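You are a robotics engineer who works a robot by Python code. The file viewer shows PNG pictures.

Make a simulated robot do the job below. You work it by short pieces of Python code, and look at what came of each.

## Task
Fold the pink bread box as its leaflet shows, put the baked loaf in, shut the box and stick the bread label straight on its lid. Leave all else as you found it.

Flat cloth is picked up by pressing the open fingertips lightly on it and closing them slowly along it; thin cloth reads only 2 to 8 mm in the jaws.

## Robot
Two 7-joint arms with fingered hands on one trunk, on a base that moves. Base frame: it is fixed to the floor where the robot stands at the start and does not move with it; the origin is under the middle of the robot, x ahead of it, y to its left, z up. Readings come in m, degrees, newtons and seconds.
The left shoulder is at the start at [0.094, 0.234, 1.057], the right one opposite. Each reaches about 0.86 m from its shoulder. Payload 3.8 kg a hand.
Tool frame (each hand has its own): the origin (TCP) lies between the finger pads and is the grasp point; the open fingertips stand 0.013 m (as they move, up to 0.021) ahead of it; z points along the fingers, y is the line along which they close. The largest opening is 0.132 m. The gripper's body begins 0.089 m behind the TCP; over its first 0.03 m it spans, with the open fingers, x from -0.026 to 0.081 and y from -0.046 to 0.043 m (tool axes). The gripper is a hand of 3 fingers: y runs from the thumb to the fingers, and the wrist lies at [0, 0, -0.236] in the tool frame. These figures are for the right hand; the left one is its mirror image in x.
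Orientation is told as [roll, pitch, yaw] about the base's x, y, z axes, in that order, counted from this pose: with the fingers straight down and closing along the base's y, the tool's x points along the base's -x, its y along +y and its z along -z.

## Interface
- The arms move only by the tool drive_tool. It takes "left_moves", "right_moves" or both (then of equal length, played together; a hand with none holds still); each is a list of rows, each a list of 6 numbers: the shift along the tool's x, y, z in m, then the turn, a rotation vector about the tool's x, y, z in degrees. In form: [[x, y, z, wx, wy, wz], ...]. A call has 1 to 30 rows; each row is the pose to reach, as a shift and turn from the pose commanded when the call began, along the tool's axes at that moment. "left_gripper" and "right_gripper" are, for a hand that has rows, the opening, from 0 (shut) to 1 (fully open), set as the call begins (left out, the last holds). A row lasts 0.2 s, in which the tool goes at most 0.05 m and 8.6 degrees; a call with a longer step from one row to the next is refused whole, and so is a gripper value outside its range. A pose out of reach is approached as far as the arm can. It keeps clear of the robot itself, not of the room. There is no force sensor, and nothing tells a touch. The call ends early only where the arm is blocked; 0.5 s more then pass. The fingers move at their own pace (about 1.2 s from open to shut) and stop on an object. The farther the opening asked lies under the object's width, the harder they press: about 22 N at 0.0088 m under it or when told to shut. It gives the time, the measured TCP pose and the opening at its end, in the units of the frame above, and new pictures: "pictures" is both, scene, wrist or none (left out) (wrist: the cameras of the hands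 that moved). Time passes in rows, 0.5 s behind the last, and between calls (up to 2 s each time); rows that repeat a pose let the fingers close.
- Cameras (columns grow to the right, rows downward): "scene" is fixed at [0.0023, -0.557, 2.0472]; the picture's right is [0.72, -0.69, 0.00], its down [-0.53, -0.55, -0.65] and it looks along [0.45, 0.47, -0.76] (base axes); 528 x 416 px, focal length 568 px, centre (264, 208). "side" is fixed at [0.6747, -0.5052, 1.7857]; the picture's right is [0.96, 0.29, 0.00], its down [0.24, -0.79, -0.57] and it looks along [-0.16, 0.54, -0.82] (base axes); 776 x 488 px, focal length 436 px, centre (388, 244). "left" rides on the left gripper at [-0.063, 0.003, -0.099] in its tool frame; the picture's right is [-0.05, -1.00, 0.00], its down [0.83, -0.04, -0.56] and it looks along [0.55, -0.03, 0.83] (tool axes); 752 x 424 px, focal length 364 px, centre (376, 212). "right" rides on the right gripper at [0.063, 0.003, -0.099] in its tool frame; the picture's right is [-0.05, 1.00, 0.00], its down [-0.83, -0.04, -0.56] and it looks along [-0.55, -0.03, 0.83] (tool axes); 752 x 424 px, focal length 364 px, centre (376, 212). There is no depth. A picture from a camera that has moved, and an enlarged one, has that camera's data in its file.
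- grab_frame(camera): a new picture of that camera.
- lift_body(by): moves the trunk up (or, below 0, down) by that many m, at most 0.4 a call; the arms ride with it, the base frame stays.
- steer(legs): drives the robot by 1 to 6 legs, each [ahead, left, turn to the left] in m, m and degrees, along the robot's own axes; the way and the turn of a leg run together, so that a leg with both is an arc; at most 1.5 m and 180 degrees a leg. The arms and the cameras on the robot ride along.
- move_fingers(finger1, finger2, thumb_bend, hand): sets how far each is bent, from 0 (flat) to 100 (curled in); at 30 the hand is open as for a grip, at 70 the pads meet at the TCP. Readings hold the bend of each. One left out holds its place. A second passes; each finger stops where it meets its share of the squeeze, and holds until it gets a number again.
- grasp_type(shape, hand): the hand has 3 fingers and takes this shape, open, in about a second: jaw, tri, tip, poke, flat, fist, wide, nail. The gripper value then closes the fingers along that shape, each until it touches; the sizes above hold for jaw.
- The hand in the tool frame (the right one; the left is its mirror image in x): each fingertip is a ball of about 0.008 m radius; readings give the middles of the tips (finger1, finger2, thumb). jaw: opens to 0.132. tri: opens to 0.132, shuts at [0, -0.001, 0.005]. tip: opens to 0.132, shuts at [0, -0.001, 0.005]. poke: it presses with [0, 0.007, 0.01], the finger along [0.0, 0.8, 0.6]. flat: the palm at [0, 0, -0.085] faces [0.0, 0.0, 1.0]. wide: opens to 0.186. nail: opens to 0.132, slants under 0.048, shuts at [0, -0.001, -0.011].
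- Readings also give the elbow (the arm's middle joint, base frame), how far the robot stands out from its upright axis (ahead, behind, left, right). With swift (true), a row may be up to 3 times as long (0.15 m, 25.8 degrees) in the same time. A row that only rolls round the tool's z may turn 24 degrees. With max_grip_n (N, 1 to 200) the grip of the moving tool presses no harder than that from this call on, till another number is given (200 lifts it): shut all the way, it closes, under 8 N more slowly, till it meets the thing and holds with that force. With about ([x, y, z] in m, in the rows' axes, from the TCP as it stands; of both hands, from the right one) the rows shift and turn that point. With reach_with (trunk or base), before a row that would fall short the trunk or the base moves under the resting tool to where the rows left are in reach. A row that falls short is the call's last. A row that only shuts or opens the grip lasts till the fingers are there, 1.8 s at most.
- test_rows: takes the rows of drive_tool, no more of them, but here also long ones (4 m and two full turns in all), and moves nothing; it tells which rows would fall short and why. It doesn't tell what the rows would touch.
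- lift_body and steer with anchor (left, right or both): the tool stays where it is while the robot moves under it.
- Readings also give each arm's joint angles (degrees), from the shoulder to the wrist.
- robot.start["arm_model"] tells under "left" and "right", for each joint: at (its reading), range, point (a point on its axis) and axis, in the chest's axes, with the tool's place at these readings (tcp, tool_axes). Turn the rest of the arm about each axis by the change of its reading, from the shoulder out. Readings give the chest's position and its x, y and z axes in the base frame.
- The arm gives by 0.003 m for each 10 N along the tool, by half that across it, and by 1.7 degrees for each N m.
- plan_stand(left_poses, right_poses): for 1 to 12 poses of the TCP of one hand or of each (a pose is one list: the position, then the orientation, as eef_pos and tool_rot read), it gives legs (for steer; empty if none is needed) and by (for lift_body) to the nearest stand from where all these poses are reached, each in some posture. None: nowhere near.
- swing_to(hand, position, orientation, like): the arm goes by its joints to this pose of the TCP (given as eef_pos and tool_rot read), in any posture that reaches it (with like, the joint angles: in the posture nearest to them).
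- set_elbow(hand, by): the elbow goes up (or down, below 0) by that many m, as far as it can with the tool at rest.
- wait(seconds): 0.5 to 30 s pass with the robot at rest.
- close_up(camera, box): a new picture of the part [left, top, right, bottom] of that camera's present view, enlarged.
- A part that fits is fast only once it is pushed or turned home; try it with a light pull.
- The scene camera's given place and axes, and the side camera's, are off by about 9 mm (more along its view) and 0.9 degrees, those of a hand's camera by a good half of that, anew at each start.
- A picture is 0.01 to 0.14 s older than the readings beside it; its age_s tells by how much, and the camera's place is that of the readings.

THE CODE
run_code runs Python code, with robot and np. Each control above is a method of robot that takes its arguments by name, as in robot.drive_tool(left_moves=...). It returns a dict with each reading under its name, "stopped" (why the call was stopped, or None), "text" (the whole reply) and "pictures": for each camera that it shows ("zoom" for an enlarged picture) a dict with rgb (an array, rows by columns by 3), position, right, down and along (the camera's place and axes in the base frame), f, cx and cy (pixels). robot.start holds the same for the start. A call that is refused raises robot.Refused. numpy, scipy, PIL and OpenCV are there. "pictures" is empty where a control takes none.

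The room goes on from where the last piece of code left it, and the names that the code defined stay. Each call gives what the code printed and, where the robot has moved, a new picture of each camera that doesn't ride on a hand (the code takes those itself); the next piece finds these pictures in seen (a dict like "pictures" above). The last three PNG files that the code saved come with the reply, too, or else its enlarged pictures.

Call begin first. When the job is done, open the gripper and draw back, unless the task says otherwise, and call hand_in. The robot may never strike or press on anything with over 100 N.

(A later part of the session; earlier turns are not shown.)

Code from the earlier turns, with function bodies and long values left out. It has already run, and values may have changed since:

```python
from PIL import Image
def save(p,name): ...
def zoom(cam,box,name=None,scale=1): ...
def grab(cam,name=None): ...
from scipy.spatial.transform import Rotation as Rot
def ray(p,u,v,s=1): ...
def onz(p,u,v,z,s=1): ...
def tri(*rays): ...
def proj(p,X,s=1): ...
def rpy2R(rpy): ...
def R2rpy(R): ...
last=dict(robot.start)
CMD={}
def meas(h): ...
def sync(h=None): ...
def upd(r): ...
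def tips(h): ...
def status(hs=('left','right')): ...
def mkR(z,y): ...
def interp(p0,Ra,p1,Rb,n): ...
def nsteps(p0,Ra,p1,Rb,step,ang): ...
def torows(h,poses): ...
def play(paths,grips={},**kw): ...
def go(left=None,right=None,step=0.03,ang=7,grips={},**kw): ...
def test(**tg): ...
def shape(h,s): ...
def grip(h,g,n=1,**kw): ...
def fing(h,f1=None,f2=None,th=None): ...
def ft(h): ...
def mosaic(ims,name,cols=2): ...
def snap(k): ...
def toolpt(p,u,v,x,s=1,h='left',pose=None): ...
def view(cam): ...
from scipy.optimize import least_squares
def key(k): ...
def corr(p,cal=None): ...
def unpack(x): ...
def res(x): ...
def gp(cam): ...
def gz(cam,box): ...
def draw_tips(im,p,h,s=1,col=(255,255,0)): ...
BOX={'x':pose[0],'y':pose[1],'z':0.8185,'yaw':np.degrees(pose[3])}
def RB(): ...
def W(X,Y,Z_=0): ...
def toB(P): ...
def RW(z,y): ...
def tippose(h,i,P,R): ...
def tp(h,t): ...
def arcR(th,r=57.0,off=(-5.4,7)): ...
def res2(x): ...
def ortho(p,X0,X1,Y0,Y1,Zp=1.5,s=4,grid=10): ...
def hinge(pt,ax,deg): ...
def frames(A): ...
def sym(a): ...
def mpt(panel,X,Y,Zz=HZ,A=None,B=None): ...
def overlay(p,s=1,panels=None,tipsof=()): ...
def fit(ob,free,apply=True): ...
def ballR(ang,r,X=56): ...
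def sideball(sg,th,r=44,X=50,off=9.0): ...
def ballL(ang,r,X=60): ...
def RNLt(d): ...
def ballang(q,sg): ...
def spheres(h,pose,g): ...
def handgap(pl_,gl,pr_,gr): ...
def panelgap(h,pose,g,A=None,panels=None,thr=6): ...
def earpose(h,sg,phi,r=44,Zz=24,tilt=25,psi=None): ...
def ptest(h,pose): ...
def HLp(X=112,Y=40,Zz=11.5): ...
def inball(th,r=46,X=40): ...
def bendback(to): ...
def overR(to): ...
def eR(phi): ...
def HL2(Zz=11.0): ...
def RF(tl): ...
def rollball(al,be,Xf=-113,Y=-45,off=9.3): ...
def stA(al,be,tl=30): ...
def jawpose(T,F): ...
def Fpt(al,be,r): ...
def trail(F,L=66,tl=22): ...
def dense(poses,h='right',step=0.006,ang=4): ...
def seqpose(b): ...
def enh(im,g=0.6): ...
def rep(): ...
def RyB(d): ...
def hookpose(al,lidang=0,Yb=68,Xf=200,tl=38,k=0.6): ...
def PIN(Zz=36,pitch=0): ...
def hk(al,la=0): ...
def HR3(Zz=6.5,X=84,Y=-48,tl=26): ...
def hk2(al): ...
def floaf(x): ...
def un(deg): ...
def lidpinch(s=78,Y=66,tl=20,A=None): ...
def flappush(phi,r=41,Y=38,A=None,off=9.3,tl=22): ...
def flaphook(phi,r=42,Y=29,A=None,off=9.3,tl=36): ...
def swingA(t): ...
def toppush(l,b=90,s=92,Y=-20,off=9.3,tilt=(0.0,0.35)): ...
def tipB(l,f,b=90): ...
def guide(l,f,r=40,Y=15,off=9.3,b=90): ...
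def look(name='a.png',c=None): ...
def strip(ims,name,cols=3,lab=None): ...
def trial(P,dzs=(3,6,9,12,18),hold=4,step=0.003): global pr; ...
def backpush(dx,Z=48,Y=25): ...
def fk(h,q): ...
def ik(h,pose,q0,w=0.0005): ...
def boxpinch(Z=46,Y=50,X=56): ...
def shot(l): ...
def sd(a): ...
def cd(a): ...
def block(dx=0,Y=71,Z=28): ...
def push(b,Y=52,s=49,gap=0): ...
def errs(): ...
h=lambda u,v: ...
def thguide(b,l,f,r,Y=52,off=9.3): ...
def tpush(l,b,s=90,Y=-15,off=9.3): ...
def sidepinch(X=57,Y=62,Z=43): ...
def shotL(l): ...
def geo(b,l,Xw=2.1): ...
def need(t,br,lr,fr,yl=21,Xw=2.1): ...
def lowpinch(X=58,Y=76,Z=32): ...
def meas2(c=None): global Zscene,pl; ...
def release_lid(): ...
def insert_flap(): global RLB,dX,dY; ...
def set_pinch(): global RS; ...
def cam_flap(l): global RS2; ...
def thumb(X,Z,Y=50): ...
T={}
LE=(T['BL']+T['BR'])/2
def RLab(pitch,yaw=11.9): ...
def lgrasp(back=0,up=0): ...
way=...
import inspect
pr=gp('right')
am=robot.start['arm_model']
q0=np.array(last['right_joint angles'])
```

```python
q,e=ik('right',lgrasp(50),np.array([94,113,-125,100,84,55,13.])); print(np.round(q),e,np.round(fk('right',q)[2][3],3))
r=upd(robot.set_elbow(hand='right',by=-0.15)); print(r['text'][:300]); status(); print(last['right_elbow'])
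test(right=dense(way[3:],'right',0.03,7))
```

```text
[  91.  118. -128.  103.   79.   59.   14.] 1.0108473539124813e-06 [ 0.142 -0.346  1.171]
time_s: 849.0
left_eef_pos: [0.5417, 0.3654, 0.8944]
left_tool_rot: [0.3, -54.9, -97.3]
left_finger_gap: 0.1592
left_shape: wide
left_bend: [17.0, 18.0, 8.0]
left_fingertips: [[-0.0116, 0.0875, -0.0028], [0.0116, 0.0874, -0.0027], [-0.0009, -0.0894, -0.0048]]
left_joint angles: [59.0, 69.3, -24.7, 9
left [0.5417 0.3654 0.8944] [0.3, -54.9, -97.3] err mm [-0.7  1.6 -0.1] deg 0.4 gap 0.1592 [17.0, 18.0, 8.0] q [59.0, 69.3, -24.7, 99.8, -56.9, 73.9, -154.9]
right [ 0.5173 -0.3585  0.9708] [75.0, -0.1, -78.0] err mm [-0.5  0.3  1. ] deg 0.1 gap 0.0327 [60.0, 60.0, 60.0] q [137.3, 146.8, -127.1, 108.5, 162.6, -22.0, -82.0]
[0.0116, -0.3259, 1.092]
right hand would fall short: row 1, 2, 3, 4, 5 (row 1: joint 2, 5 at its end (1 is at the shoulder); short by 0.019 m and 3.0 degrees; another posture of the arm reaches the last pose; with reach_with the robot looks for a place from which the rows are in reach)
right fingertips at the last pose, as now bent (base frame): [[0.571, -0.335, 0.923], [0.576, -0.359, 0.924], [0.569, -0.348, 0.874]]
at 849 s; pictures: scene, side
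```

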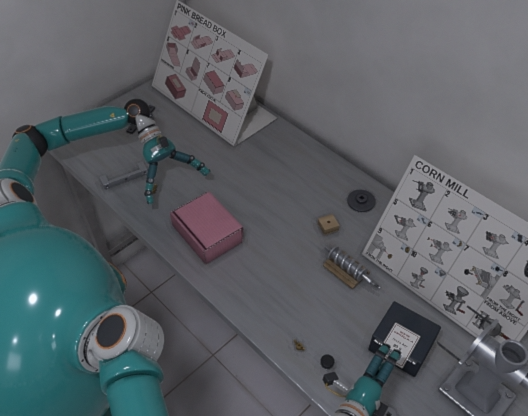

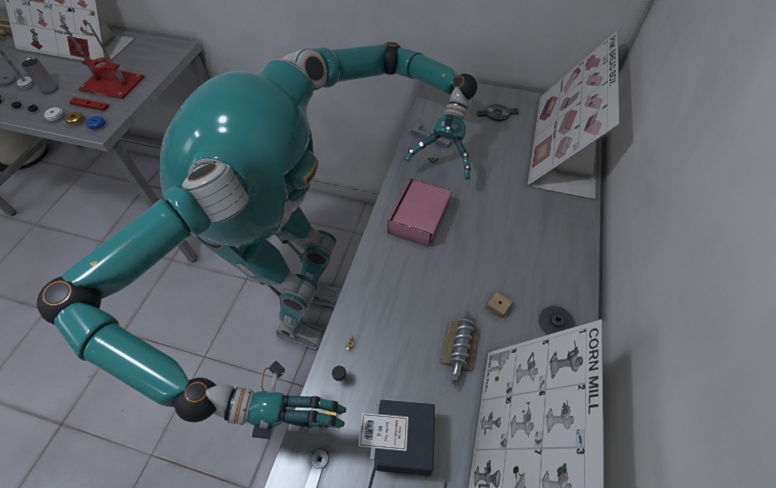

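```python
r=upd(robot.set_elbow(hand='right',by=0.1)); print(r['text'][-400:]); status(); print(last['right_elbow'])
test(right=dense(way[3:],'right',0.03,7))
```

```text
.8, -127.1, 108.5, 162.6, -22.0, -82.0]
right_elbow: [0.0116, -0.3259, 1.092]
right hand out of reach, approached as far as the arm can: row 1
trunk travel left (down, up): [-0.388, 0.094]
robot x, y, heading: [0.0598, 0.2028, -0.3]
stands out: [0.579, 0.28, 0.577, 0.658]
chest position: [0.1003, 0.203, 1.0843]
chest axes: [[0.9005, -0.0028, -0.4349], [0.0032, 1.0, 0.0], [0.4349, -0.0014, 0.9005]]
left [0.5417 0.3653 0.8944] [0.3, -55.1, -97.3] err mm [-0.7  1.5 -0.1] deg 0.4 gap 0.1592 [17.0, 18.0, 8.0] q [59.0, 69.3, -24.7, 99.8, -56.9, 73.9, -154.9]
right [ 0.5174 -0.3584  0.9708] [75.0, -0.1, -78.0] err mm [-0.4  0.4  1. ] deg 0.1 gap 0.0327 [60.0, 60.0, 60.0] q [137.2, 146.8, -127.1, 108.5, 162.6, -22.0, -82.0]
[0.0116, -0.3259, 1.092]
right hand would fall short: row 1, 2, 3, 4, 5 (row 1: joint 2, 5 at its end (1 is at the shoulder); short by 0.019 m and 3.0 degrees; another posture of the arm reaches the last pose; with reach_with the robot looks for a place from which the rows are in reach)
right fingertips at the last pose, as now bent (base frame): [[0.571, -0.335, 0.923], [0.576, -0.359, 0.924], [0.569, -0.348, 0.874]]
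at 850 s; pictures: scene, side
```

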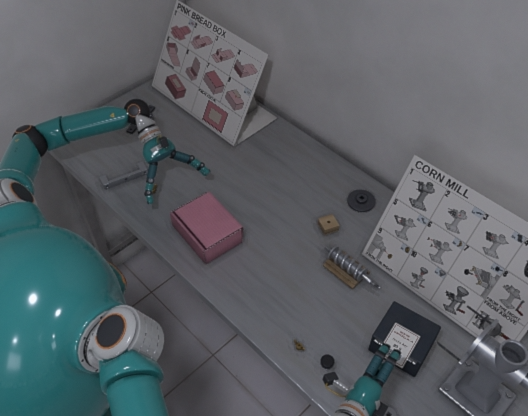

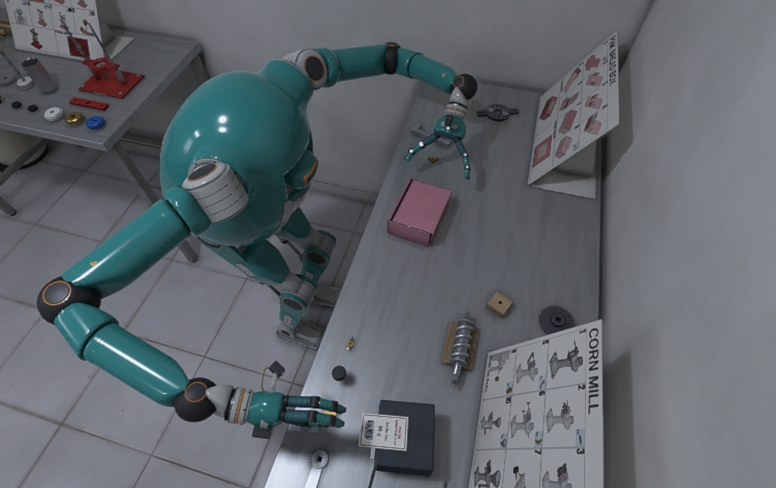

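```python
Pm=(np.array([0.50,-0.28,1.06]),RLab(25,30))
test(right=dense([Pm],'right',0.03,7))
play({'right':dense([Pm],'right',0.02,5)}); status(['right']); print(last['right_elbow'])
r=upd(robot.set_elbow(hand='right',by=0.1)); status(['right']); print(last['right_elbow'])
test(right=dense(way[2:],'right',0.03,7))
```

```text
every row is in reach
right fingertips at the last pose, as now bent (base frame): [[0.507, -0.262, 1.079], [0.519, -0.283, 1.08], [0.494, -0.283, 1.035]]
right [ 0.4991 -0.2799  1.0599] [65.0, 0.4, -60.1] err mm [-0.9  0.1 -0.1] deg 0.4 gap 0.0331 [60.0, 60.0, 60.0] q [122.6, 142.2, -99.8, 111.2, 151.4, -43.4, -59.3]
[0.0248, -0.3269, 1.1513]
right [ 0.4995 -0.28    1.0603] [65.1, 0.4, -60.1] err mm [-0.5  0.   0.3] deg 0.4 gap 0.0331 [60.0, 60.0, 60.0] q [111.9, 141.3, -95.5, 111.3, 162.0, -40.7, -68.0]
[0.0255, -0.3218, 1.1813]
right hand would fall short: row 6, 7, 8, 9, 10 (row 6: joint 2, 5 at its end (1 is at the shoulder); short by 0.018 m and 3.0 degrees; another posture of the arm reaches the last pose; with reach_with the robot looks for a place from which the rows are in reach)
right fingertips at the last pose, as now bent (base frame): [[0.571, -0.335, 0.923], [0.576, -0.359, 0.924], [0.569, -0.348, 0.874]]
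at 852 s; pictures: scene, side
```

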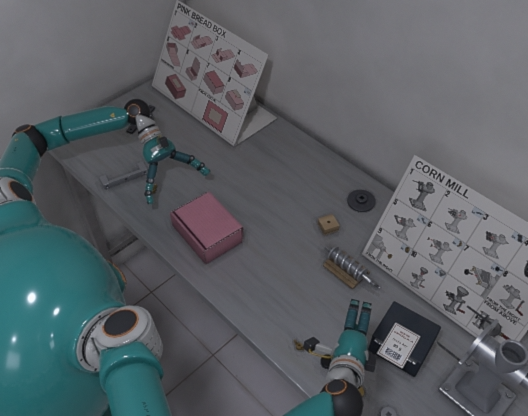

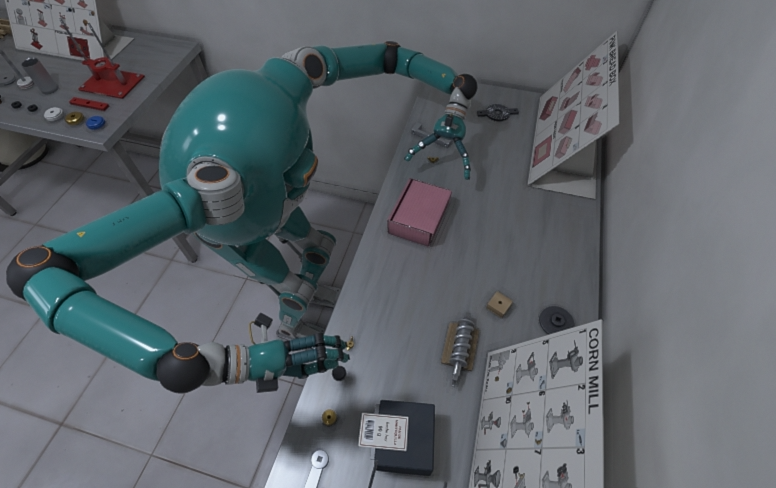

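```python
def R2rpy(R):
    from scipy.optimize import least_squares as ls
    best=None
    for g in ([0,0,0],[80,0,-80],[45,0,0],[0,-55,-97]):
        s=ls(lambda a: Rot.from_matrix(rpy2R(a).T@R).as_rotvec(),np.array(g,float))
        if best is None or s.cost<best.cost-1e-12: best=s
    return [float(x) for x in best.x]
Pq=(np.array([0.48,-0.345,1.05]),RLab(8))
qa=np.array(last['right_joint angles']); qb,e=ik('right',Pq,np.array([91,118,-128,103,79,59,14.])); print(np.round(qb),e,R2rpy(Pq[1]))
for t in np.linspace(0,1,9):
    p,R_,pts=fk('right',qa+(qb-qa)*t); print(round(t,2),p.round(3),'z',R_[:,2].round(2),'elbow',pts[3].round(2),'wrist',pts[5].round(2))
```

```text
[ 76. 144. -97. 117.  65.  43.  37.] 1.6021355426804932e-05 [81.99999973094637, -9.853220391854711e-08, -78.0999997359886]
0.0 [ 0.5   -0.279  1.059] z [ 0.79  0.45 -0.42] elbow [ 0.02 -0.32  1.18] wrist [ 0.31 -0.39  1.16]
0.12 [ 0.505 -0.333  1.028] z [ 0.83  0.23 -0.5 ] elbow [ 0.02 -0.32  1.19] wrist [ 0.31 -0.39  1.15]
0.25 [ 0.505 -0.381  1.014] z [ 0.86  0.03 -0.51] elbow [ 0.02 -0.31  1.2 ] wrist [ 0.3  -0.39  1.14]
0.38 [ 0.504 -0.418  1.016] z [ 0.88 -0.12 -0.46] elbow [ 0.02 -0.31  1.21] wrist [ 0.3  -0.39  1.13]
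0.5 [ 0.502 -0.439  1.027] z [ 0.91 -0.2  -0.37] elbow [ 0.02 -0.3   1.22] wrist [ 0.29 -0.39  1.12]
0.62 [ 0.502 -0.44   1.042] z [ 0.94 -0.2  -0.27] elbow [ 0.03 -0.3   1.23] wrist [ 0.28 -0.39  1.11]
0.75 [ 0.501 -0.422  1.053] z [ 0.97 -0.13 -0.19] elbow [ 0.03 -0.29  1.24] wrist [ 0.27 -0.39  1.1 ]
0.88 [ 0.495 -0.389  1.056] z [ 0.99  0.02 -0.14] elbow [ 0.03 -0.29  1.25] wrist [ 0.26 -0.39  1.09]
1.0 [ 0.48  -0.345  1.05 ] z [ 0.97  0.2  -0.14] elbow [ 0.04 -0.29  1.26] wrist [ 0.25 -0.39  1.08]
at 852 s; pictures: none, as the robot has not moved
```

```python
Pq=(np.array([0.49,-0.335,1.04]),RLab(12))
qb,e=ik('right',Pq,np.array([91,118,-128,103,79,59,14.])); print(np.round(qb),e)
for t in np.linspace(0,1,5):
    p,R_,pts=fk('right',qa+(qb-qa)*t); print(round(t,2),p.round(3))
r=upd(robot.swing_to(hand='right',position=[float(x) for x in Pq[0]],orientation=R2rpy(Pq[1]),like=[float(x) for x in qb])); CMD['right']=Pq
status(); print(last['right_elbow'])
test(right=dense(way[2:],'right',0.03,7))
```

```text
[ 74. 144. -93. 118.  64.  37.  39.] 1.8864218369323384e-05
0.0 [ 0.5   -0.279  1.059]
0.25 [ 0.505 -0.374  1.014]
0.5 [ 0.505 -0.427  1.024]
0.75 [ 0.507 -0.411  1.046]
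1.0 [ 0.49  -0.335  1.04 ]
left [0.5417 0.3653 0.8945] [0.3, -55.0, -97.3] err mm [-0.7  1.5 -0. ] deg 0.4 gap 0.1592 [17.0, 18.0, 8.0] q [58.6, 68.9, -25.0, 99.5, -57.1, 73.8, -155.3]
right [ 0.4881 -0.3337  1.0416] [77.9, 0.0, -77.9] err mm [-1.9  1.3  1.6] deg 0.2 gap 0.0331 [60.0, 60.0, 60.0] q [72.6, 144.3, -91.9, 118.4, 65.0, 38.7, 38.5]
[0.0471, -0.2844, 1.2669]
every row is in reach
right fingertips at the last pose, as now bent (base frame): [[0.571, -0.335, 0.923], [0.576, -0.359, 0.924], [0.569, -0.348, 0.875]]
at 855 s; pictures: scene, side
```

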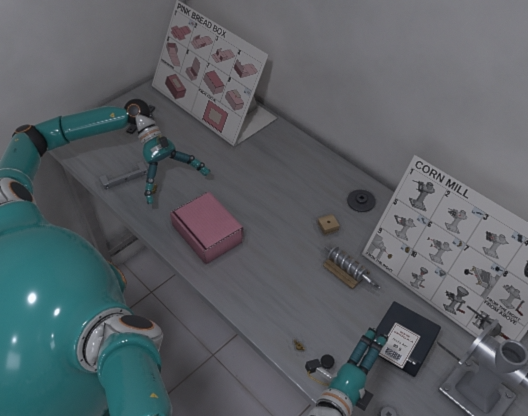

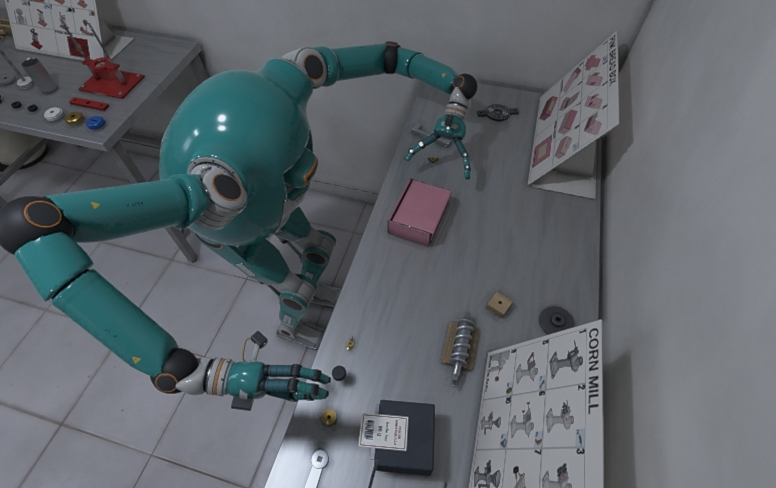

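```python
play({'right':dense([way[2],lgrasp(45,20)],'right',0.015,4)}); status(['right'])
play({'right':dense([lgrasp(45,0)],'right',0.005,4)}); status(['right'])
pr=gp('right')
im=np.asarray(pr['rgb']).astype(np.uint8).copy()
import cv2
for k in ('TL','TR','BR','BL'):
    u,v=proj(pr,T[k])[:2]; cv2.circle(im,(int(round(u)),int(round(v))),3,(255,0,0),1); print(k,u,v)
Image.fromarray(im).resize((1504,848),Image.LANCZOS).save('a.png')
z=gz('side',[260,370,440,488]); save(z,'b.png')
```

```text
right [ 0.5217 -0.3563  0.9196] [85.9, -0.2, -78.1] err mm [-1.   1.5 -0.2] deg 0.2 gap 0.0331 [60.0, 60.0, 60.0] q [75.2, 119.3, -111.0, 104.8, 81.5, 58.7, 14.2]
right [ 0.5218 -0.3582  0.8988] [85.8, -0.1, -78.1] err mm [-0.9 -0.4 -1. ] deg 0.2 gap 0.0331 [60.0, 60.0, 60.0] q [73.9, 115.9, -112.6, 102.5, 82.8, 61.7, 13.0]
TL 392.95556457092084 32.72192042749339
TR 394.8337540624273 133.87288916929873
BR 386.75695942529427 209.9431907417753
BL 381.3803375939044 70.7176079071802
at 859 s; pictures: scene, side, a.png, b.png
```

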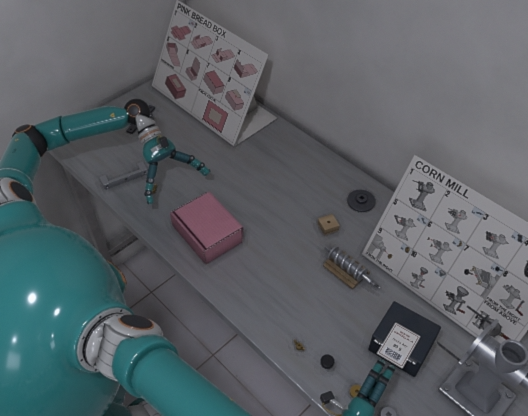

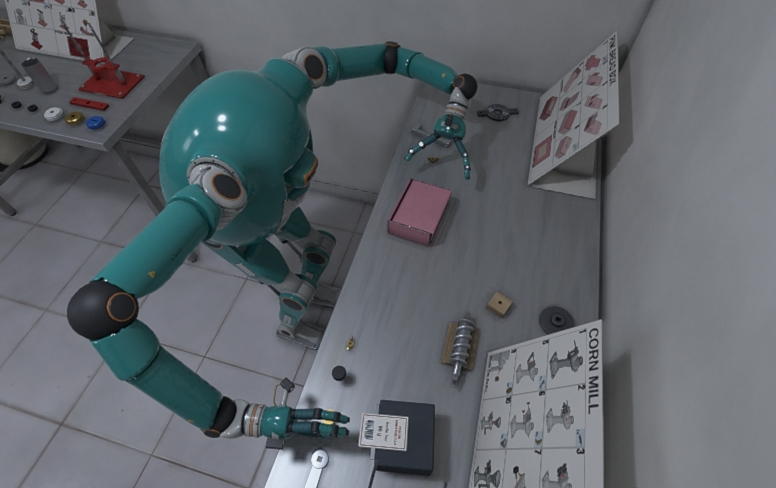

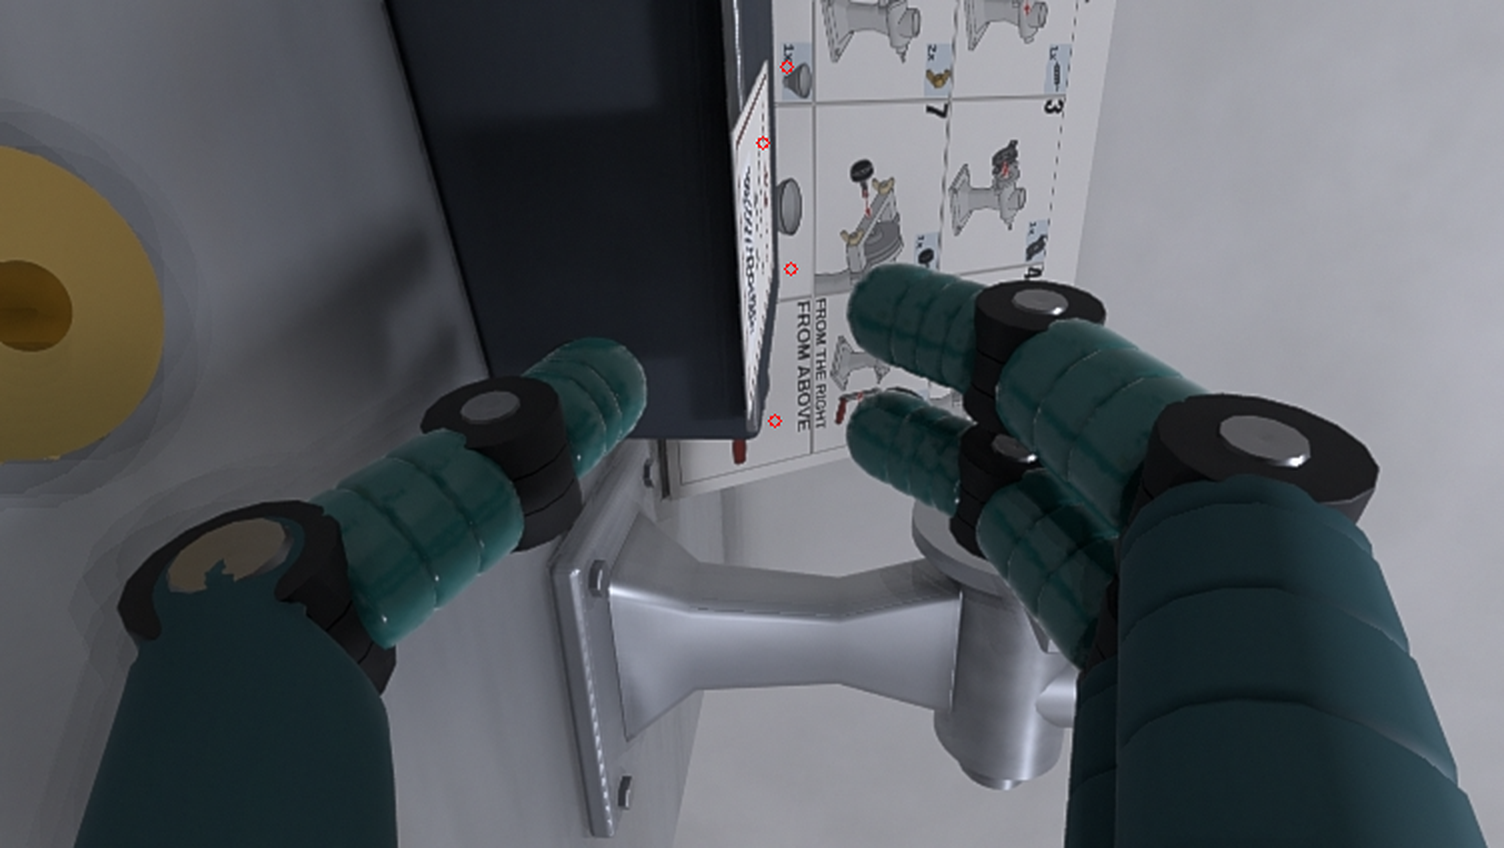

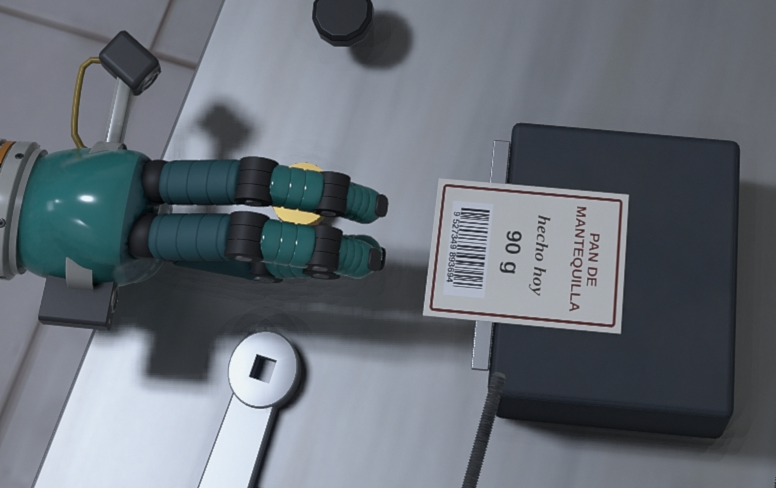

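```python
prA=pr
zA=gz('right',[280,10,480,230]); save(zA,'a.png')
play({'right':dense([lgrasp(45,50)],'right',0.01,4)}); status(['right'])
prB=gp('right'); 
for k in ('TL','TR','BR','BL'): print(k,proj(prB,T[k]-[0,0,0.005]))
zB=gz('right',[200,10,400,230]); save(zB,'b.png')
print(zA['rgb'].shape)
```

```text
right [ 0.5225 -0.3571  0.9498] [85.9, -0.2, -78.3] err mm [-0.2  0.7 -0. ] deg 0.3 gap 0.0331 [60.0, 60.0, 60.0] q [78.7, 123.8, -110.1, 106.6, 78.4, 54.0, 17.8]
TL [298.1166  39.3939]
TR [313.0176 137.2827]
BR [269.2495 212.641 ]
BL [235.2086  79.9684]
(424, 752, 3)
at 860 s; pictures: scene, side, a.png, b.png
```

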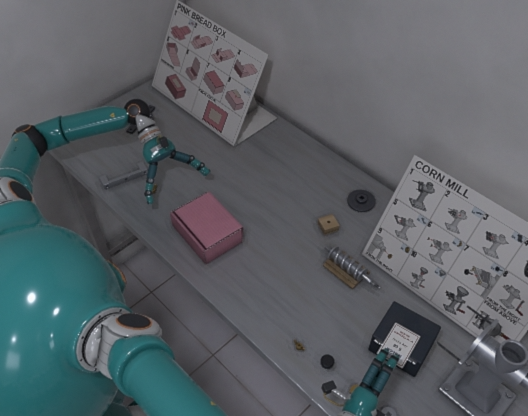

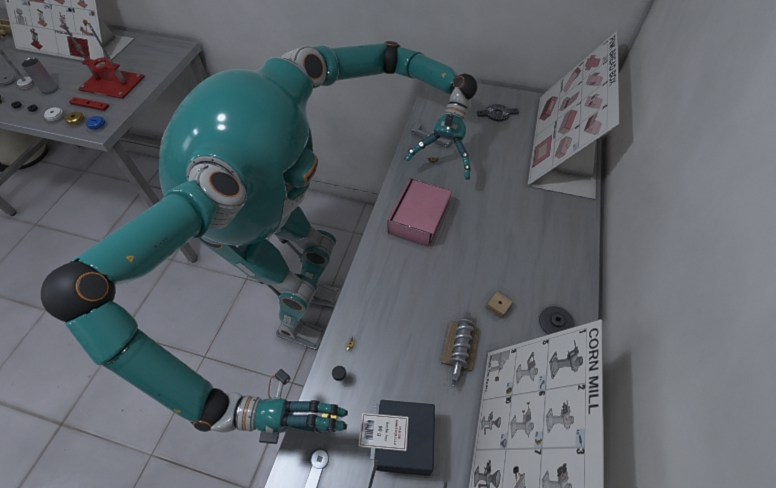

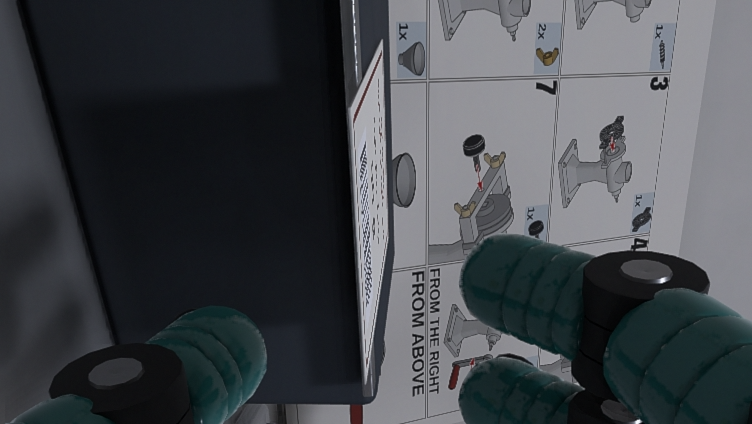

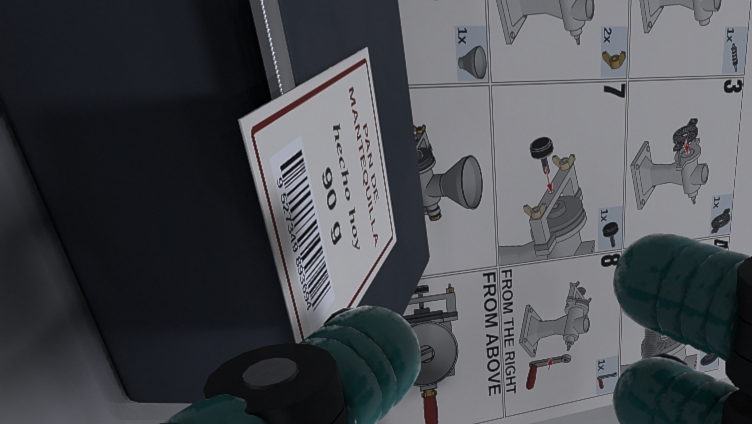

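```python
obsL=[(zA,'BL',(349,109)),(zA,'TL',(383,39)),(zA,'BR',(368,385)),(zA,'TR',(388,242)),(zB,'BL',(238,120)),(zB,'TL',(367,46)),(zB,'TR',(397,240))]
def labc(x,L=0.09,Wd=0.06):
    a=np.array([cd(x[3]),sd(x[3]),0]); b=np.array([-a[1],a[0],0]); e=np.array(x[:3])
    return {'BL':e+b*Wd/2,'BR':e-b*Wd/2,'TL':e+b*Wd/2+a*L,'TR':e-b*Wd/2+a*L}
def f(x): 
    c=labc(x); return np.concatenate([np.array(proj(p,c[k])[:2])-uv for p,k,uv in obsL])
s=least_squares(f,[*LE,11.9],x_scale=[.001,.001,.001,1]); print(s.x,s.fun.round(1))
def f2(x): 
    c=labc(x,x[4],x[5]); return np.concatenate([np.array(proj(p,c[k])[:2])-uv for p,k,uv in obsL])
s2=least_squares(f2,[*LE,11.9,.09,.06],x_scale=[.001,.001,.001,1,.001,.001]); print(s2.x,s2.fun.round(1))
print(tri(ray(zA,349,109),ray(zB,238,120)),tri(ray(zA,383,39),ray(zB,367,46)),tri(ray(zA,388,242),ray(zB,397,240)))
# check the camera against own fingertips
p,R_=meas('right')
for t in last['right_fingertips']: print(proj(zB,p+R_@np.array(t)))
```

```text
[ 0.5531 -0.3479  0.8944 11.5195] [ 1.9 -3.8  0.6 -2.4 -3.2  0.4  0.4 -5.1  0.3  3.8  0.4  3.5 -1.1  3.7]
[ 0.5537 -0.3481  0.8943 11.6399  0.0897  0.0604] [ 1.7 -3.8  0.3 -2.9 -3.3  0.7  0.2 -4.6  1.   3.7  0.2  3.  -1.   4.1]
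(array([ 0.5483, -0.3185,  0.8939]), [0.0006352954378735919, 0.0006352954378734587]) (array([ 0.6362, -0.3004,  0.8941]), [0.0007596636574138341, 0.0007596636574137577]) (array([ 0.6497, -0.36  ,  0.8941]), [0.0014318994698688003, 0.001431899469868793])
[670.9426 284.3346]
[668.6468 404.4639]
[385.478  360.1321]
at 860 s; pictures: none, as the robot has not moved
```

```python
LE_old=LE.copy()
LE=np.array([0.5535,-0.3482,0.8955]); LA=np.array([cd(11.6),sd(11.6),0]); RGp=RLab(3,11.6)
play({'right':dense([lgrasp(45,0)],'right',0.01,4)})
play({'right':dense([lgrasp(12,0)],'right',0.005,4)}); status(['right'])
zA=gz('right',[260,40,500,280]); save(zA,'a.png')
z=gz('side',[300,390,420,470]); save(z,'b.png')
```

```text
right [ 0.5497 -0.3497  0.8961] [87.2, -0.1, -78.6] err mm [ 0.1 -0.7  0.3] deg 0.3 gap 0.0331 [60.0, 60.0, 60.0] q [76.9, 112.1, -113.2, 101.0, 86.3, 60.2, 10.5]
at 863 s; pictures: scene, side, a.png, b.png
```

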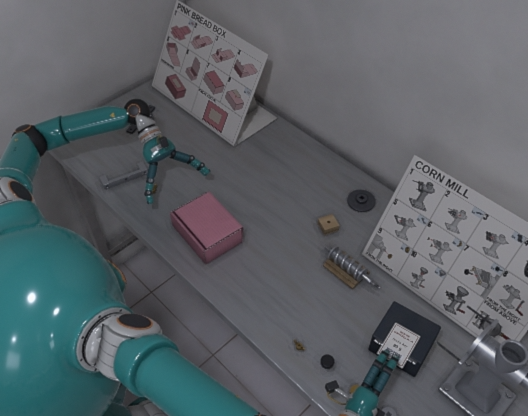

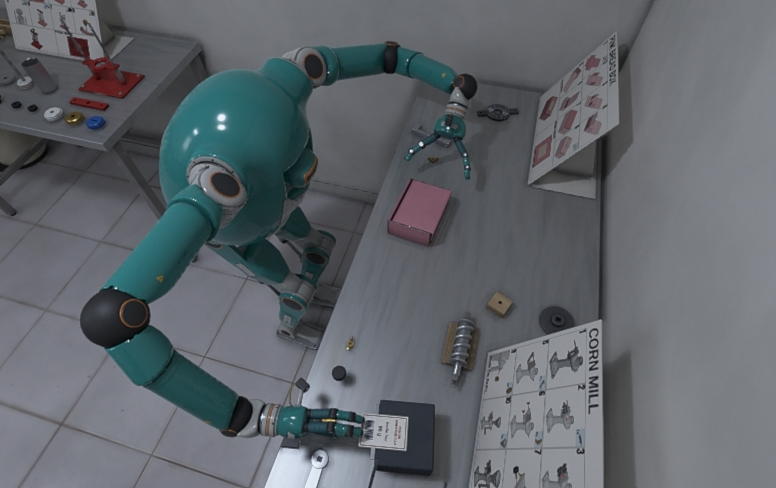

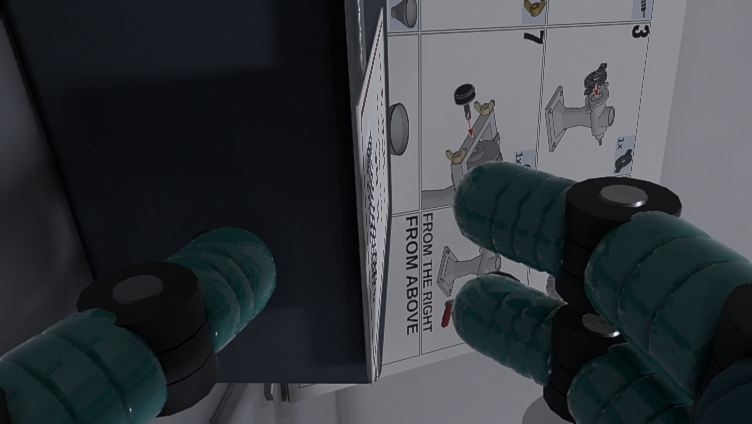

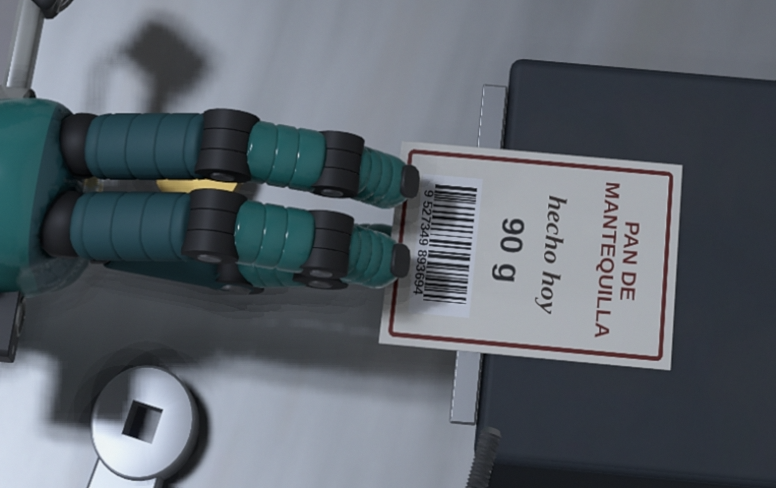

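```python
play({'right':dense([lgrasp(1,0)],'right',0.003,4)}); status(['right'])
grip('right',0.10,2,max_grip_n=10)
zA=gz('right',[260,40,500,280]); save(zA,'a.png')
grip('right',0.0,4,max_grip_n=10); status(['right']); print(last['right_fingertips'])
zB=gz('right',[260,40,500,280]); save(zB,'b.png')
z=gz('side',[300,390,420,470]); save(z,'c.png')
```

```text
right [ 0.5607 -0.3459  0.8951] [87.2, -0.1, -78.7] err mm [ 0.3  0.9 -0.7] deg 0.4 gap 0.0331 [60.0, 60.0, 60.0] q [77.4, 111.1, -112.2, 100.4, 87.1, 58.7, 10.2]
right [ 0.5611 -0.3457  0.8955] [87.2, -0.1, -78.7] err mm [ 0.7  1.1 -0.3] deg 0.4 gap 0.0003 [71.0, 71.0, 71.0] q [77.5, 111.1, -112.1, 100.4, 87.1, 58.8, 10.2]
[[0.0115, 0.0055, 0.0053], [-0.0119, 0.0057, 0.0046], [0.0007, -0.0068, 0.0033]]
at 867 s; pictures: scene, side, a.png, b.png, c.png
```

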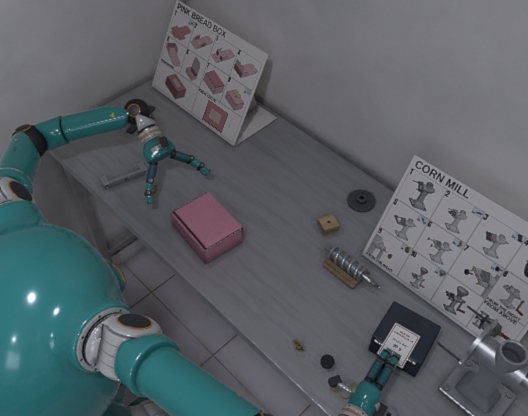

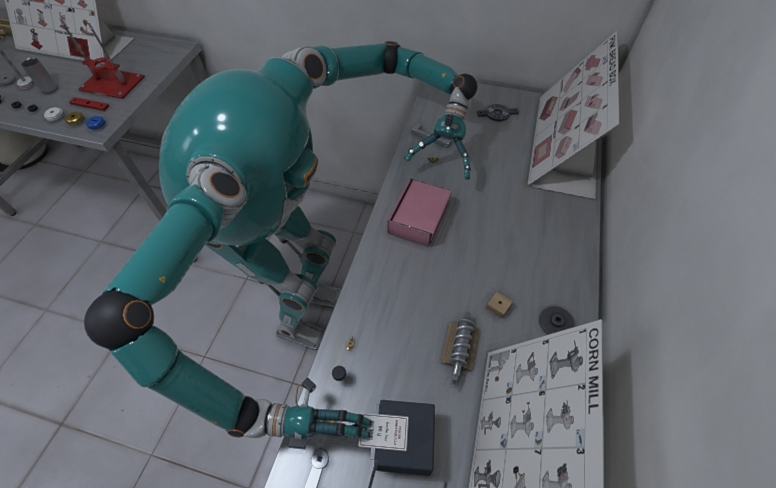

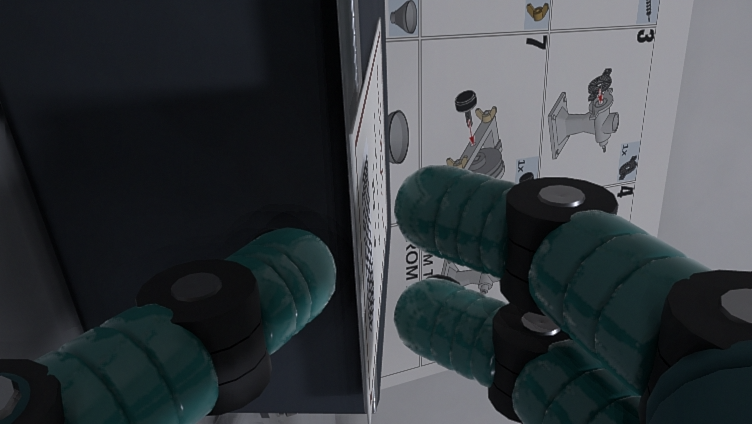

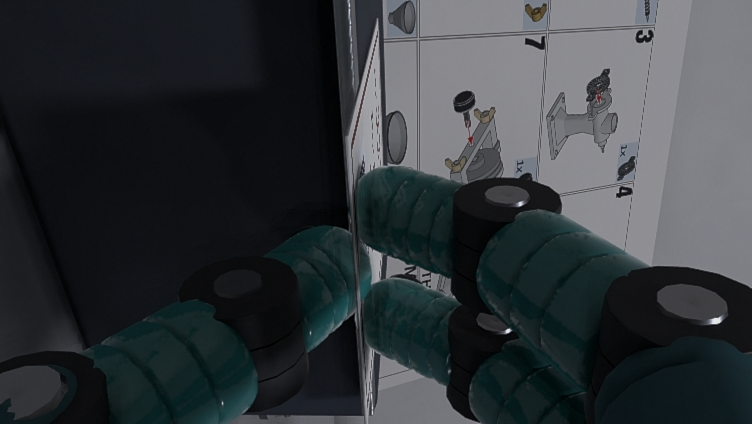

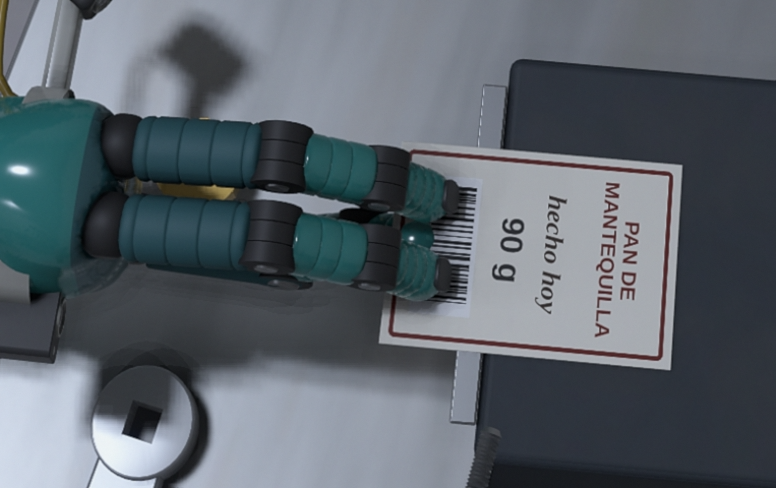

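```python
ims=[];lab=[]
def shotR(l):
    a=gz('right',[260,20,500,260]); b=gz('side',[300,390,420,470])
    ims.extend([a['rgb'],b['rgb']]); lab.extend([l,l])
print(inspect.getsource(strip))
play({'right':dense([lgrasp(1,4)],'right',0.001,4)}); status(['right']); shotR('up4')
play({'right':dense([lgrasp(2,9)],'right',0.001,4)}); status(['right']); shotR('up9')
strip(ims,'a.png',2,lab)
```

```text
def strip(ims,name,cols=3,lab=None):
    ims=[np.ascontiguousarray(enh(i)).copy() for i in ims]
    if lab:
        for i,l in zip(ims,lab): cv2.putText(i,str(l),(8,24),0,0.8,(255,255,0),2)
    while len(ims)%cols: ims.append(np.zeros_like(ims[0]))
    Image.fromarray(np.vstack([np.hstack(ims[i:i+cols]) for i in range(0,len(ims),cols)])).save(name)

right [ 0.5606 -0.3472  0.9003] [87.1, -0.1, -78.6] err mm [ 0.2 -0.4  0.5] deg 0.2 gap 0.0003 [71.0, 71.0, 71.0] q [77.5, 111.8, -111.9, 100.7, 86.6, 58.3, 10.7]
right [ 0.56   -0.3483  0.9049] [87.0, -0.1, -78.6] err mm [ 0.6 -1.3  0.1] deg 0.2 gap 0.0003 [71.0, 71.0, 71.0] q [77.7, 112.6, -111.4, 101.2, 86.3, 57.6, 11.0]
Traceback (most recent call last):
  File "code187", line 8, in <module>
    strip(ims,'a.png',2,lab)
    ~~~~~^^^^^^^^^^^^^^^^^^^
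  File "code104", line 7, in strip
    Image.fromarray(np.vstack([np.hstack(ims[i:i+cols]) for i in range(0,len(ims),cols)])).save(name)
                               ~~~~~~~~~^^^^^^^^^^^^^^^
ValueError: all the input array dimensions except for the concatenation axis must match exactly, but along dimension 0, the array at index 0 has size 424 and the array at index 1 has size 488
at 870 s; pictures: scene, side, 1260_zoom.png, 1262_zoom.png, 1263_zoom.png
```

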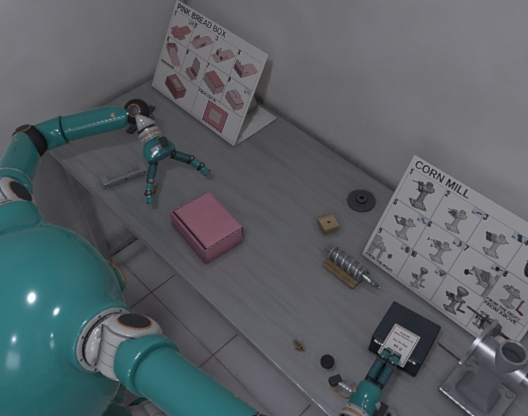

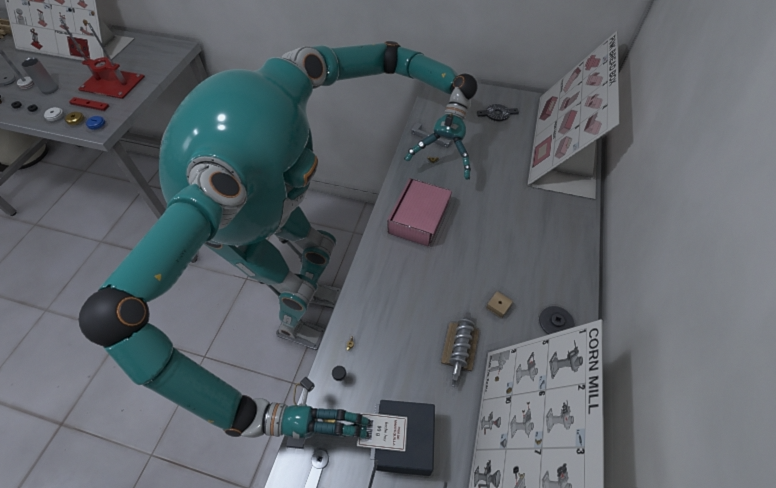

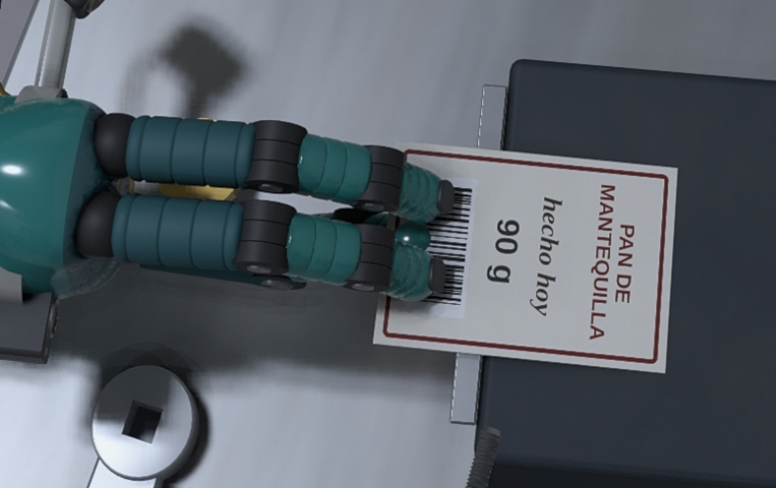

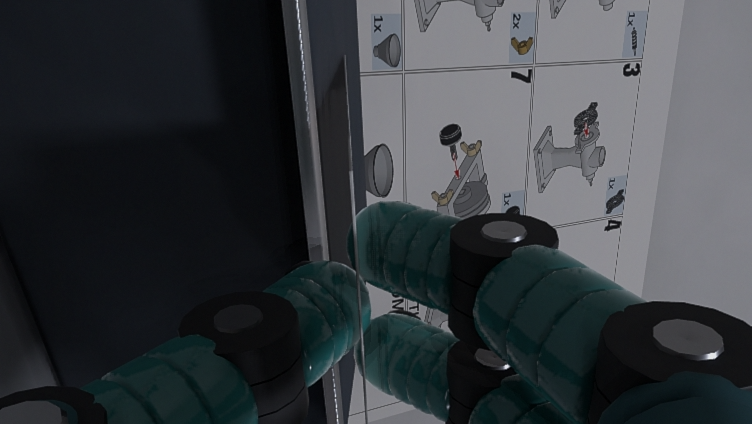

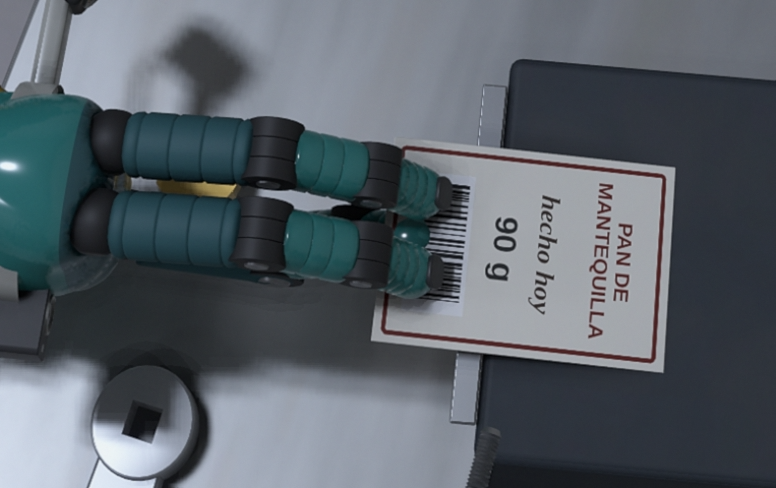

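```python
play({'right':dense([lgrasp(8,22)],'right',0.002,4)}); status(['right'])
a=gz('right',[260,20,500,260]); save(a,'a.png')
play({'right':dense([lgrasp(50,60)],'right',0.005,4)}); status(['right'])
a=gz('right',[260,20,500,260]); save(a,'b.png')
b=gz('side',[280,380,400,460]); save(b,'c.png')
```

```text
right [ 0.5543 -0.3476  0.917 ] [87.1, -0.1, -78.6] err mm [ 0.8  0.6 -0.8] deg 0.2 gap 0.0003 [71.0, 71.0, 71.0] q [77.8, 115.3, -110.4, 102.9, 85.0, 56.4, 12.0]
right [ 0.5118 -0.3572  0.956 ] [87.1, -0.1, -78.6] err mm [-0.6 -0.6  0.2] deg 0.2 gap 0.0003 [71.0, 71.0, 71.0] q [78.3, 125.7, -110.5, 108.5, 78.7, 55.7, 17.1]
at 875 s; pictures: scene, side, a.png, b.png, c.png
```

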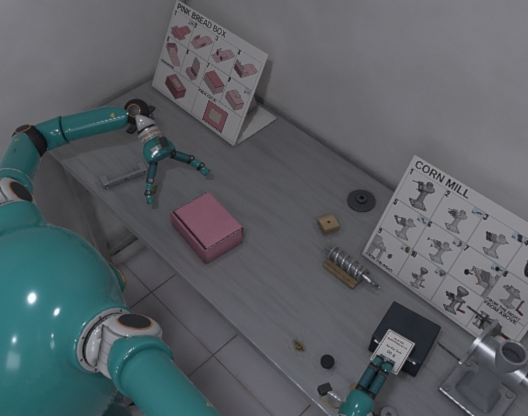

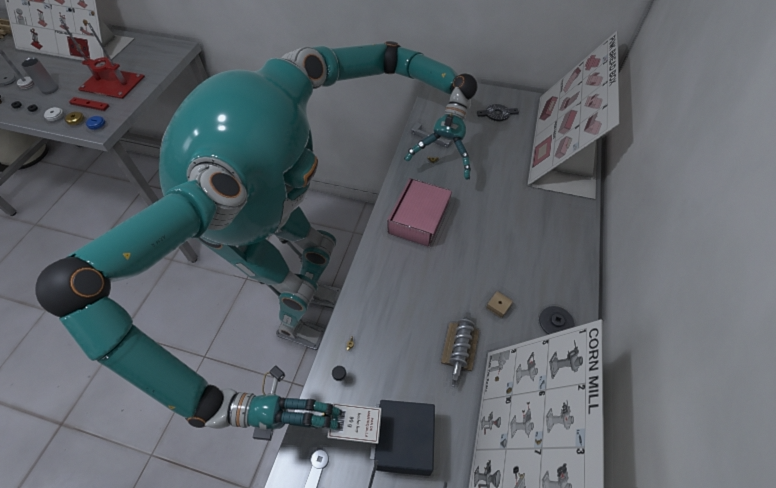

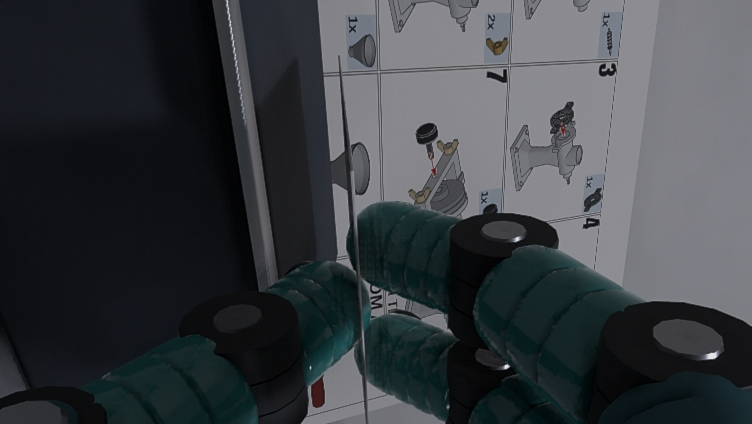

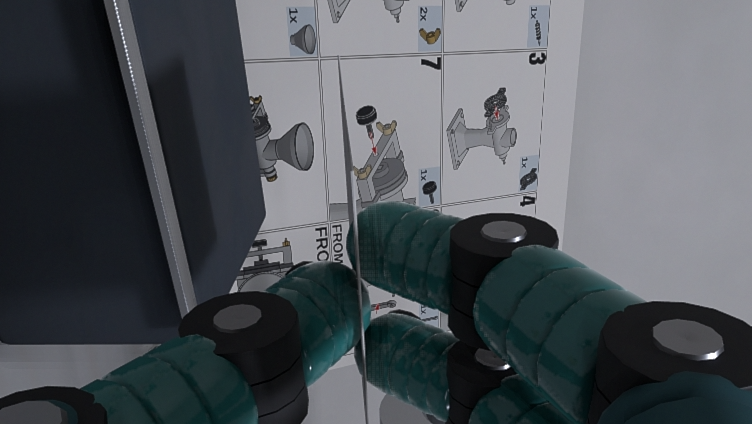

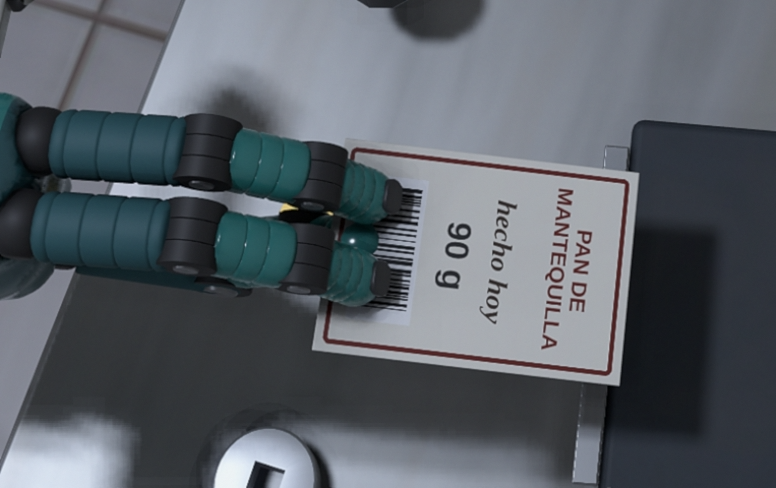

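```python
def Rpl(pitch,dyaw=0): return RLab(pitch,BOX['yaw']+90+dyaw)
hov=tippose('right',np.array([0,0,0.005]),W(64,-40,61+42.5+45),Rpl(30))
print(hov[0])
way2=[(np.array([0.50,-0.30,1.02]),RLab(12,20)),(np.array([0.52,-0.12,1.05]),RLab(25,50)),(np.array([0.53,0.08,1.03]),Rpl(30)),hov]
pth=dense(way2,'right',0.04,8); print(len(pth))
test(right=pth)
q=np.array(last['right_joint angles'])
for P in pth[::2]+[pth[-1]]:
    q,e=ik('right',P,q); print(P[0].round(3),np.round(q),round(e,4))
```

```text
[0.5287 0.1949 0.9715]
18
every row is in reach
right fingertips at the last pose, as now bent (base frame): [[0.518, 0.204, 0.974], [0.542, 0.201, 0.974], [0.529, 0.194, 0.964]]
[ 0.508 -0.338  0.977] [  77.  130. -104.  112.   73.   50.   23.] 0.0
[ 0.5  -0.3   1.02] [ 70. 139. -90. 117.  62.  43.  38.] 0.0
[ 0.508 -0.228  1.032] [ 63. 140. -76. 120.  50.  41.  48.] 0.0
[ 0.516 -0.156  1.044] [ 54. 140. -58. 121.  40.  41.  61.] 0.0
[ 0.522 -0.087  1.047] [ 43. 137. -40. 121.  32.  41.  69.] 0.0
[ 0.525 -0.02   1.04 ] [ 25. 135. -16. 118.  29.  41.  72.] 0.0
[0.528 0.047 1.033] [  4. 142.   5. 113.  34.  46.  67.] 0.0
[0.53  0.109 1.015] [-10. 147.  21. 111.  35.  42.  67.] 0.0
[0.529 0.166 0.986] [-25. 147.  41. 112.  29.  30.  71.] 0.0
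[0.529 0.195 0.971] [-37. 147.  55. 111.  17.  23.  81.] 0.0
at 875 s; pictures: scene, side
```

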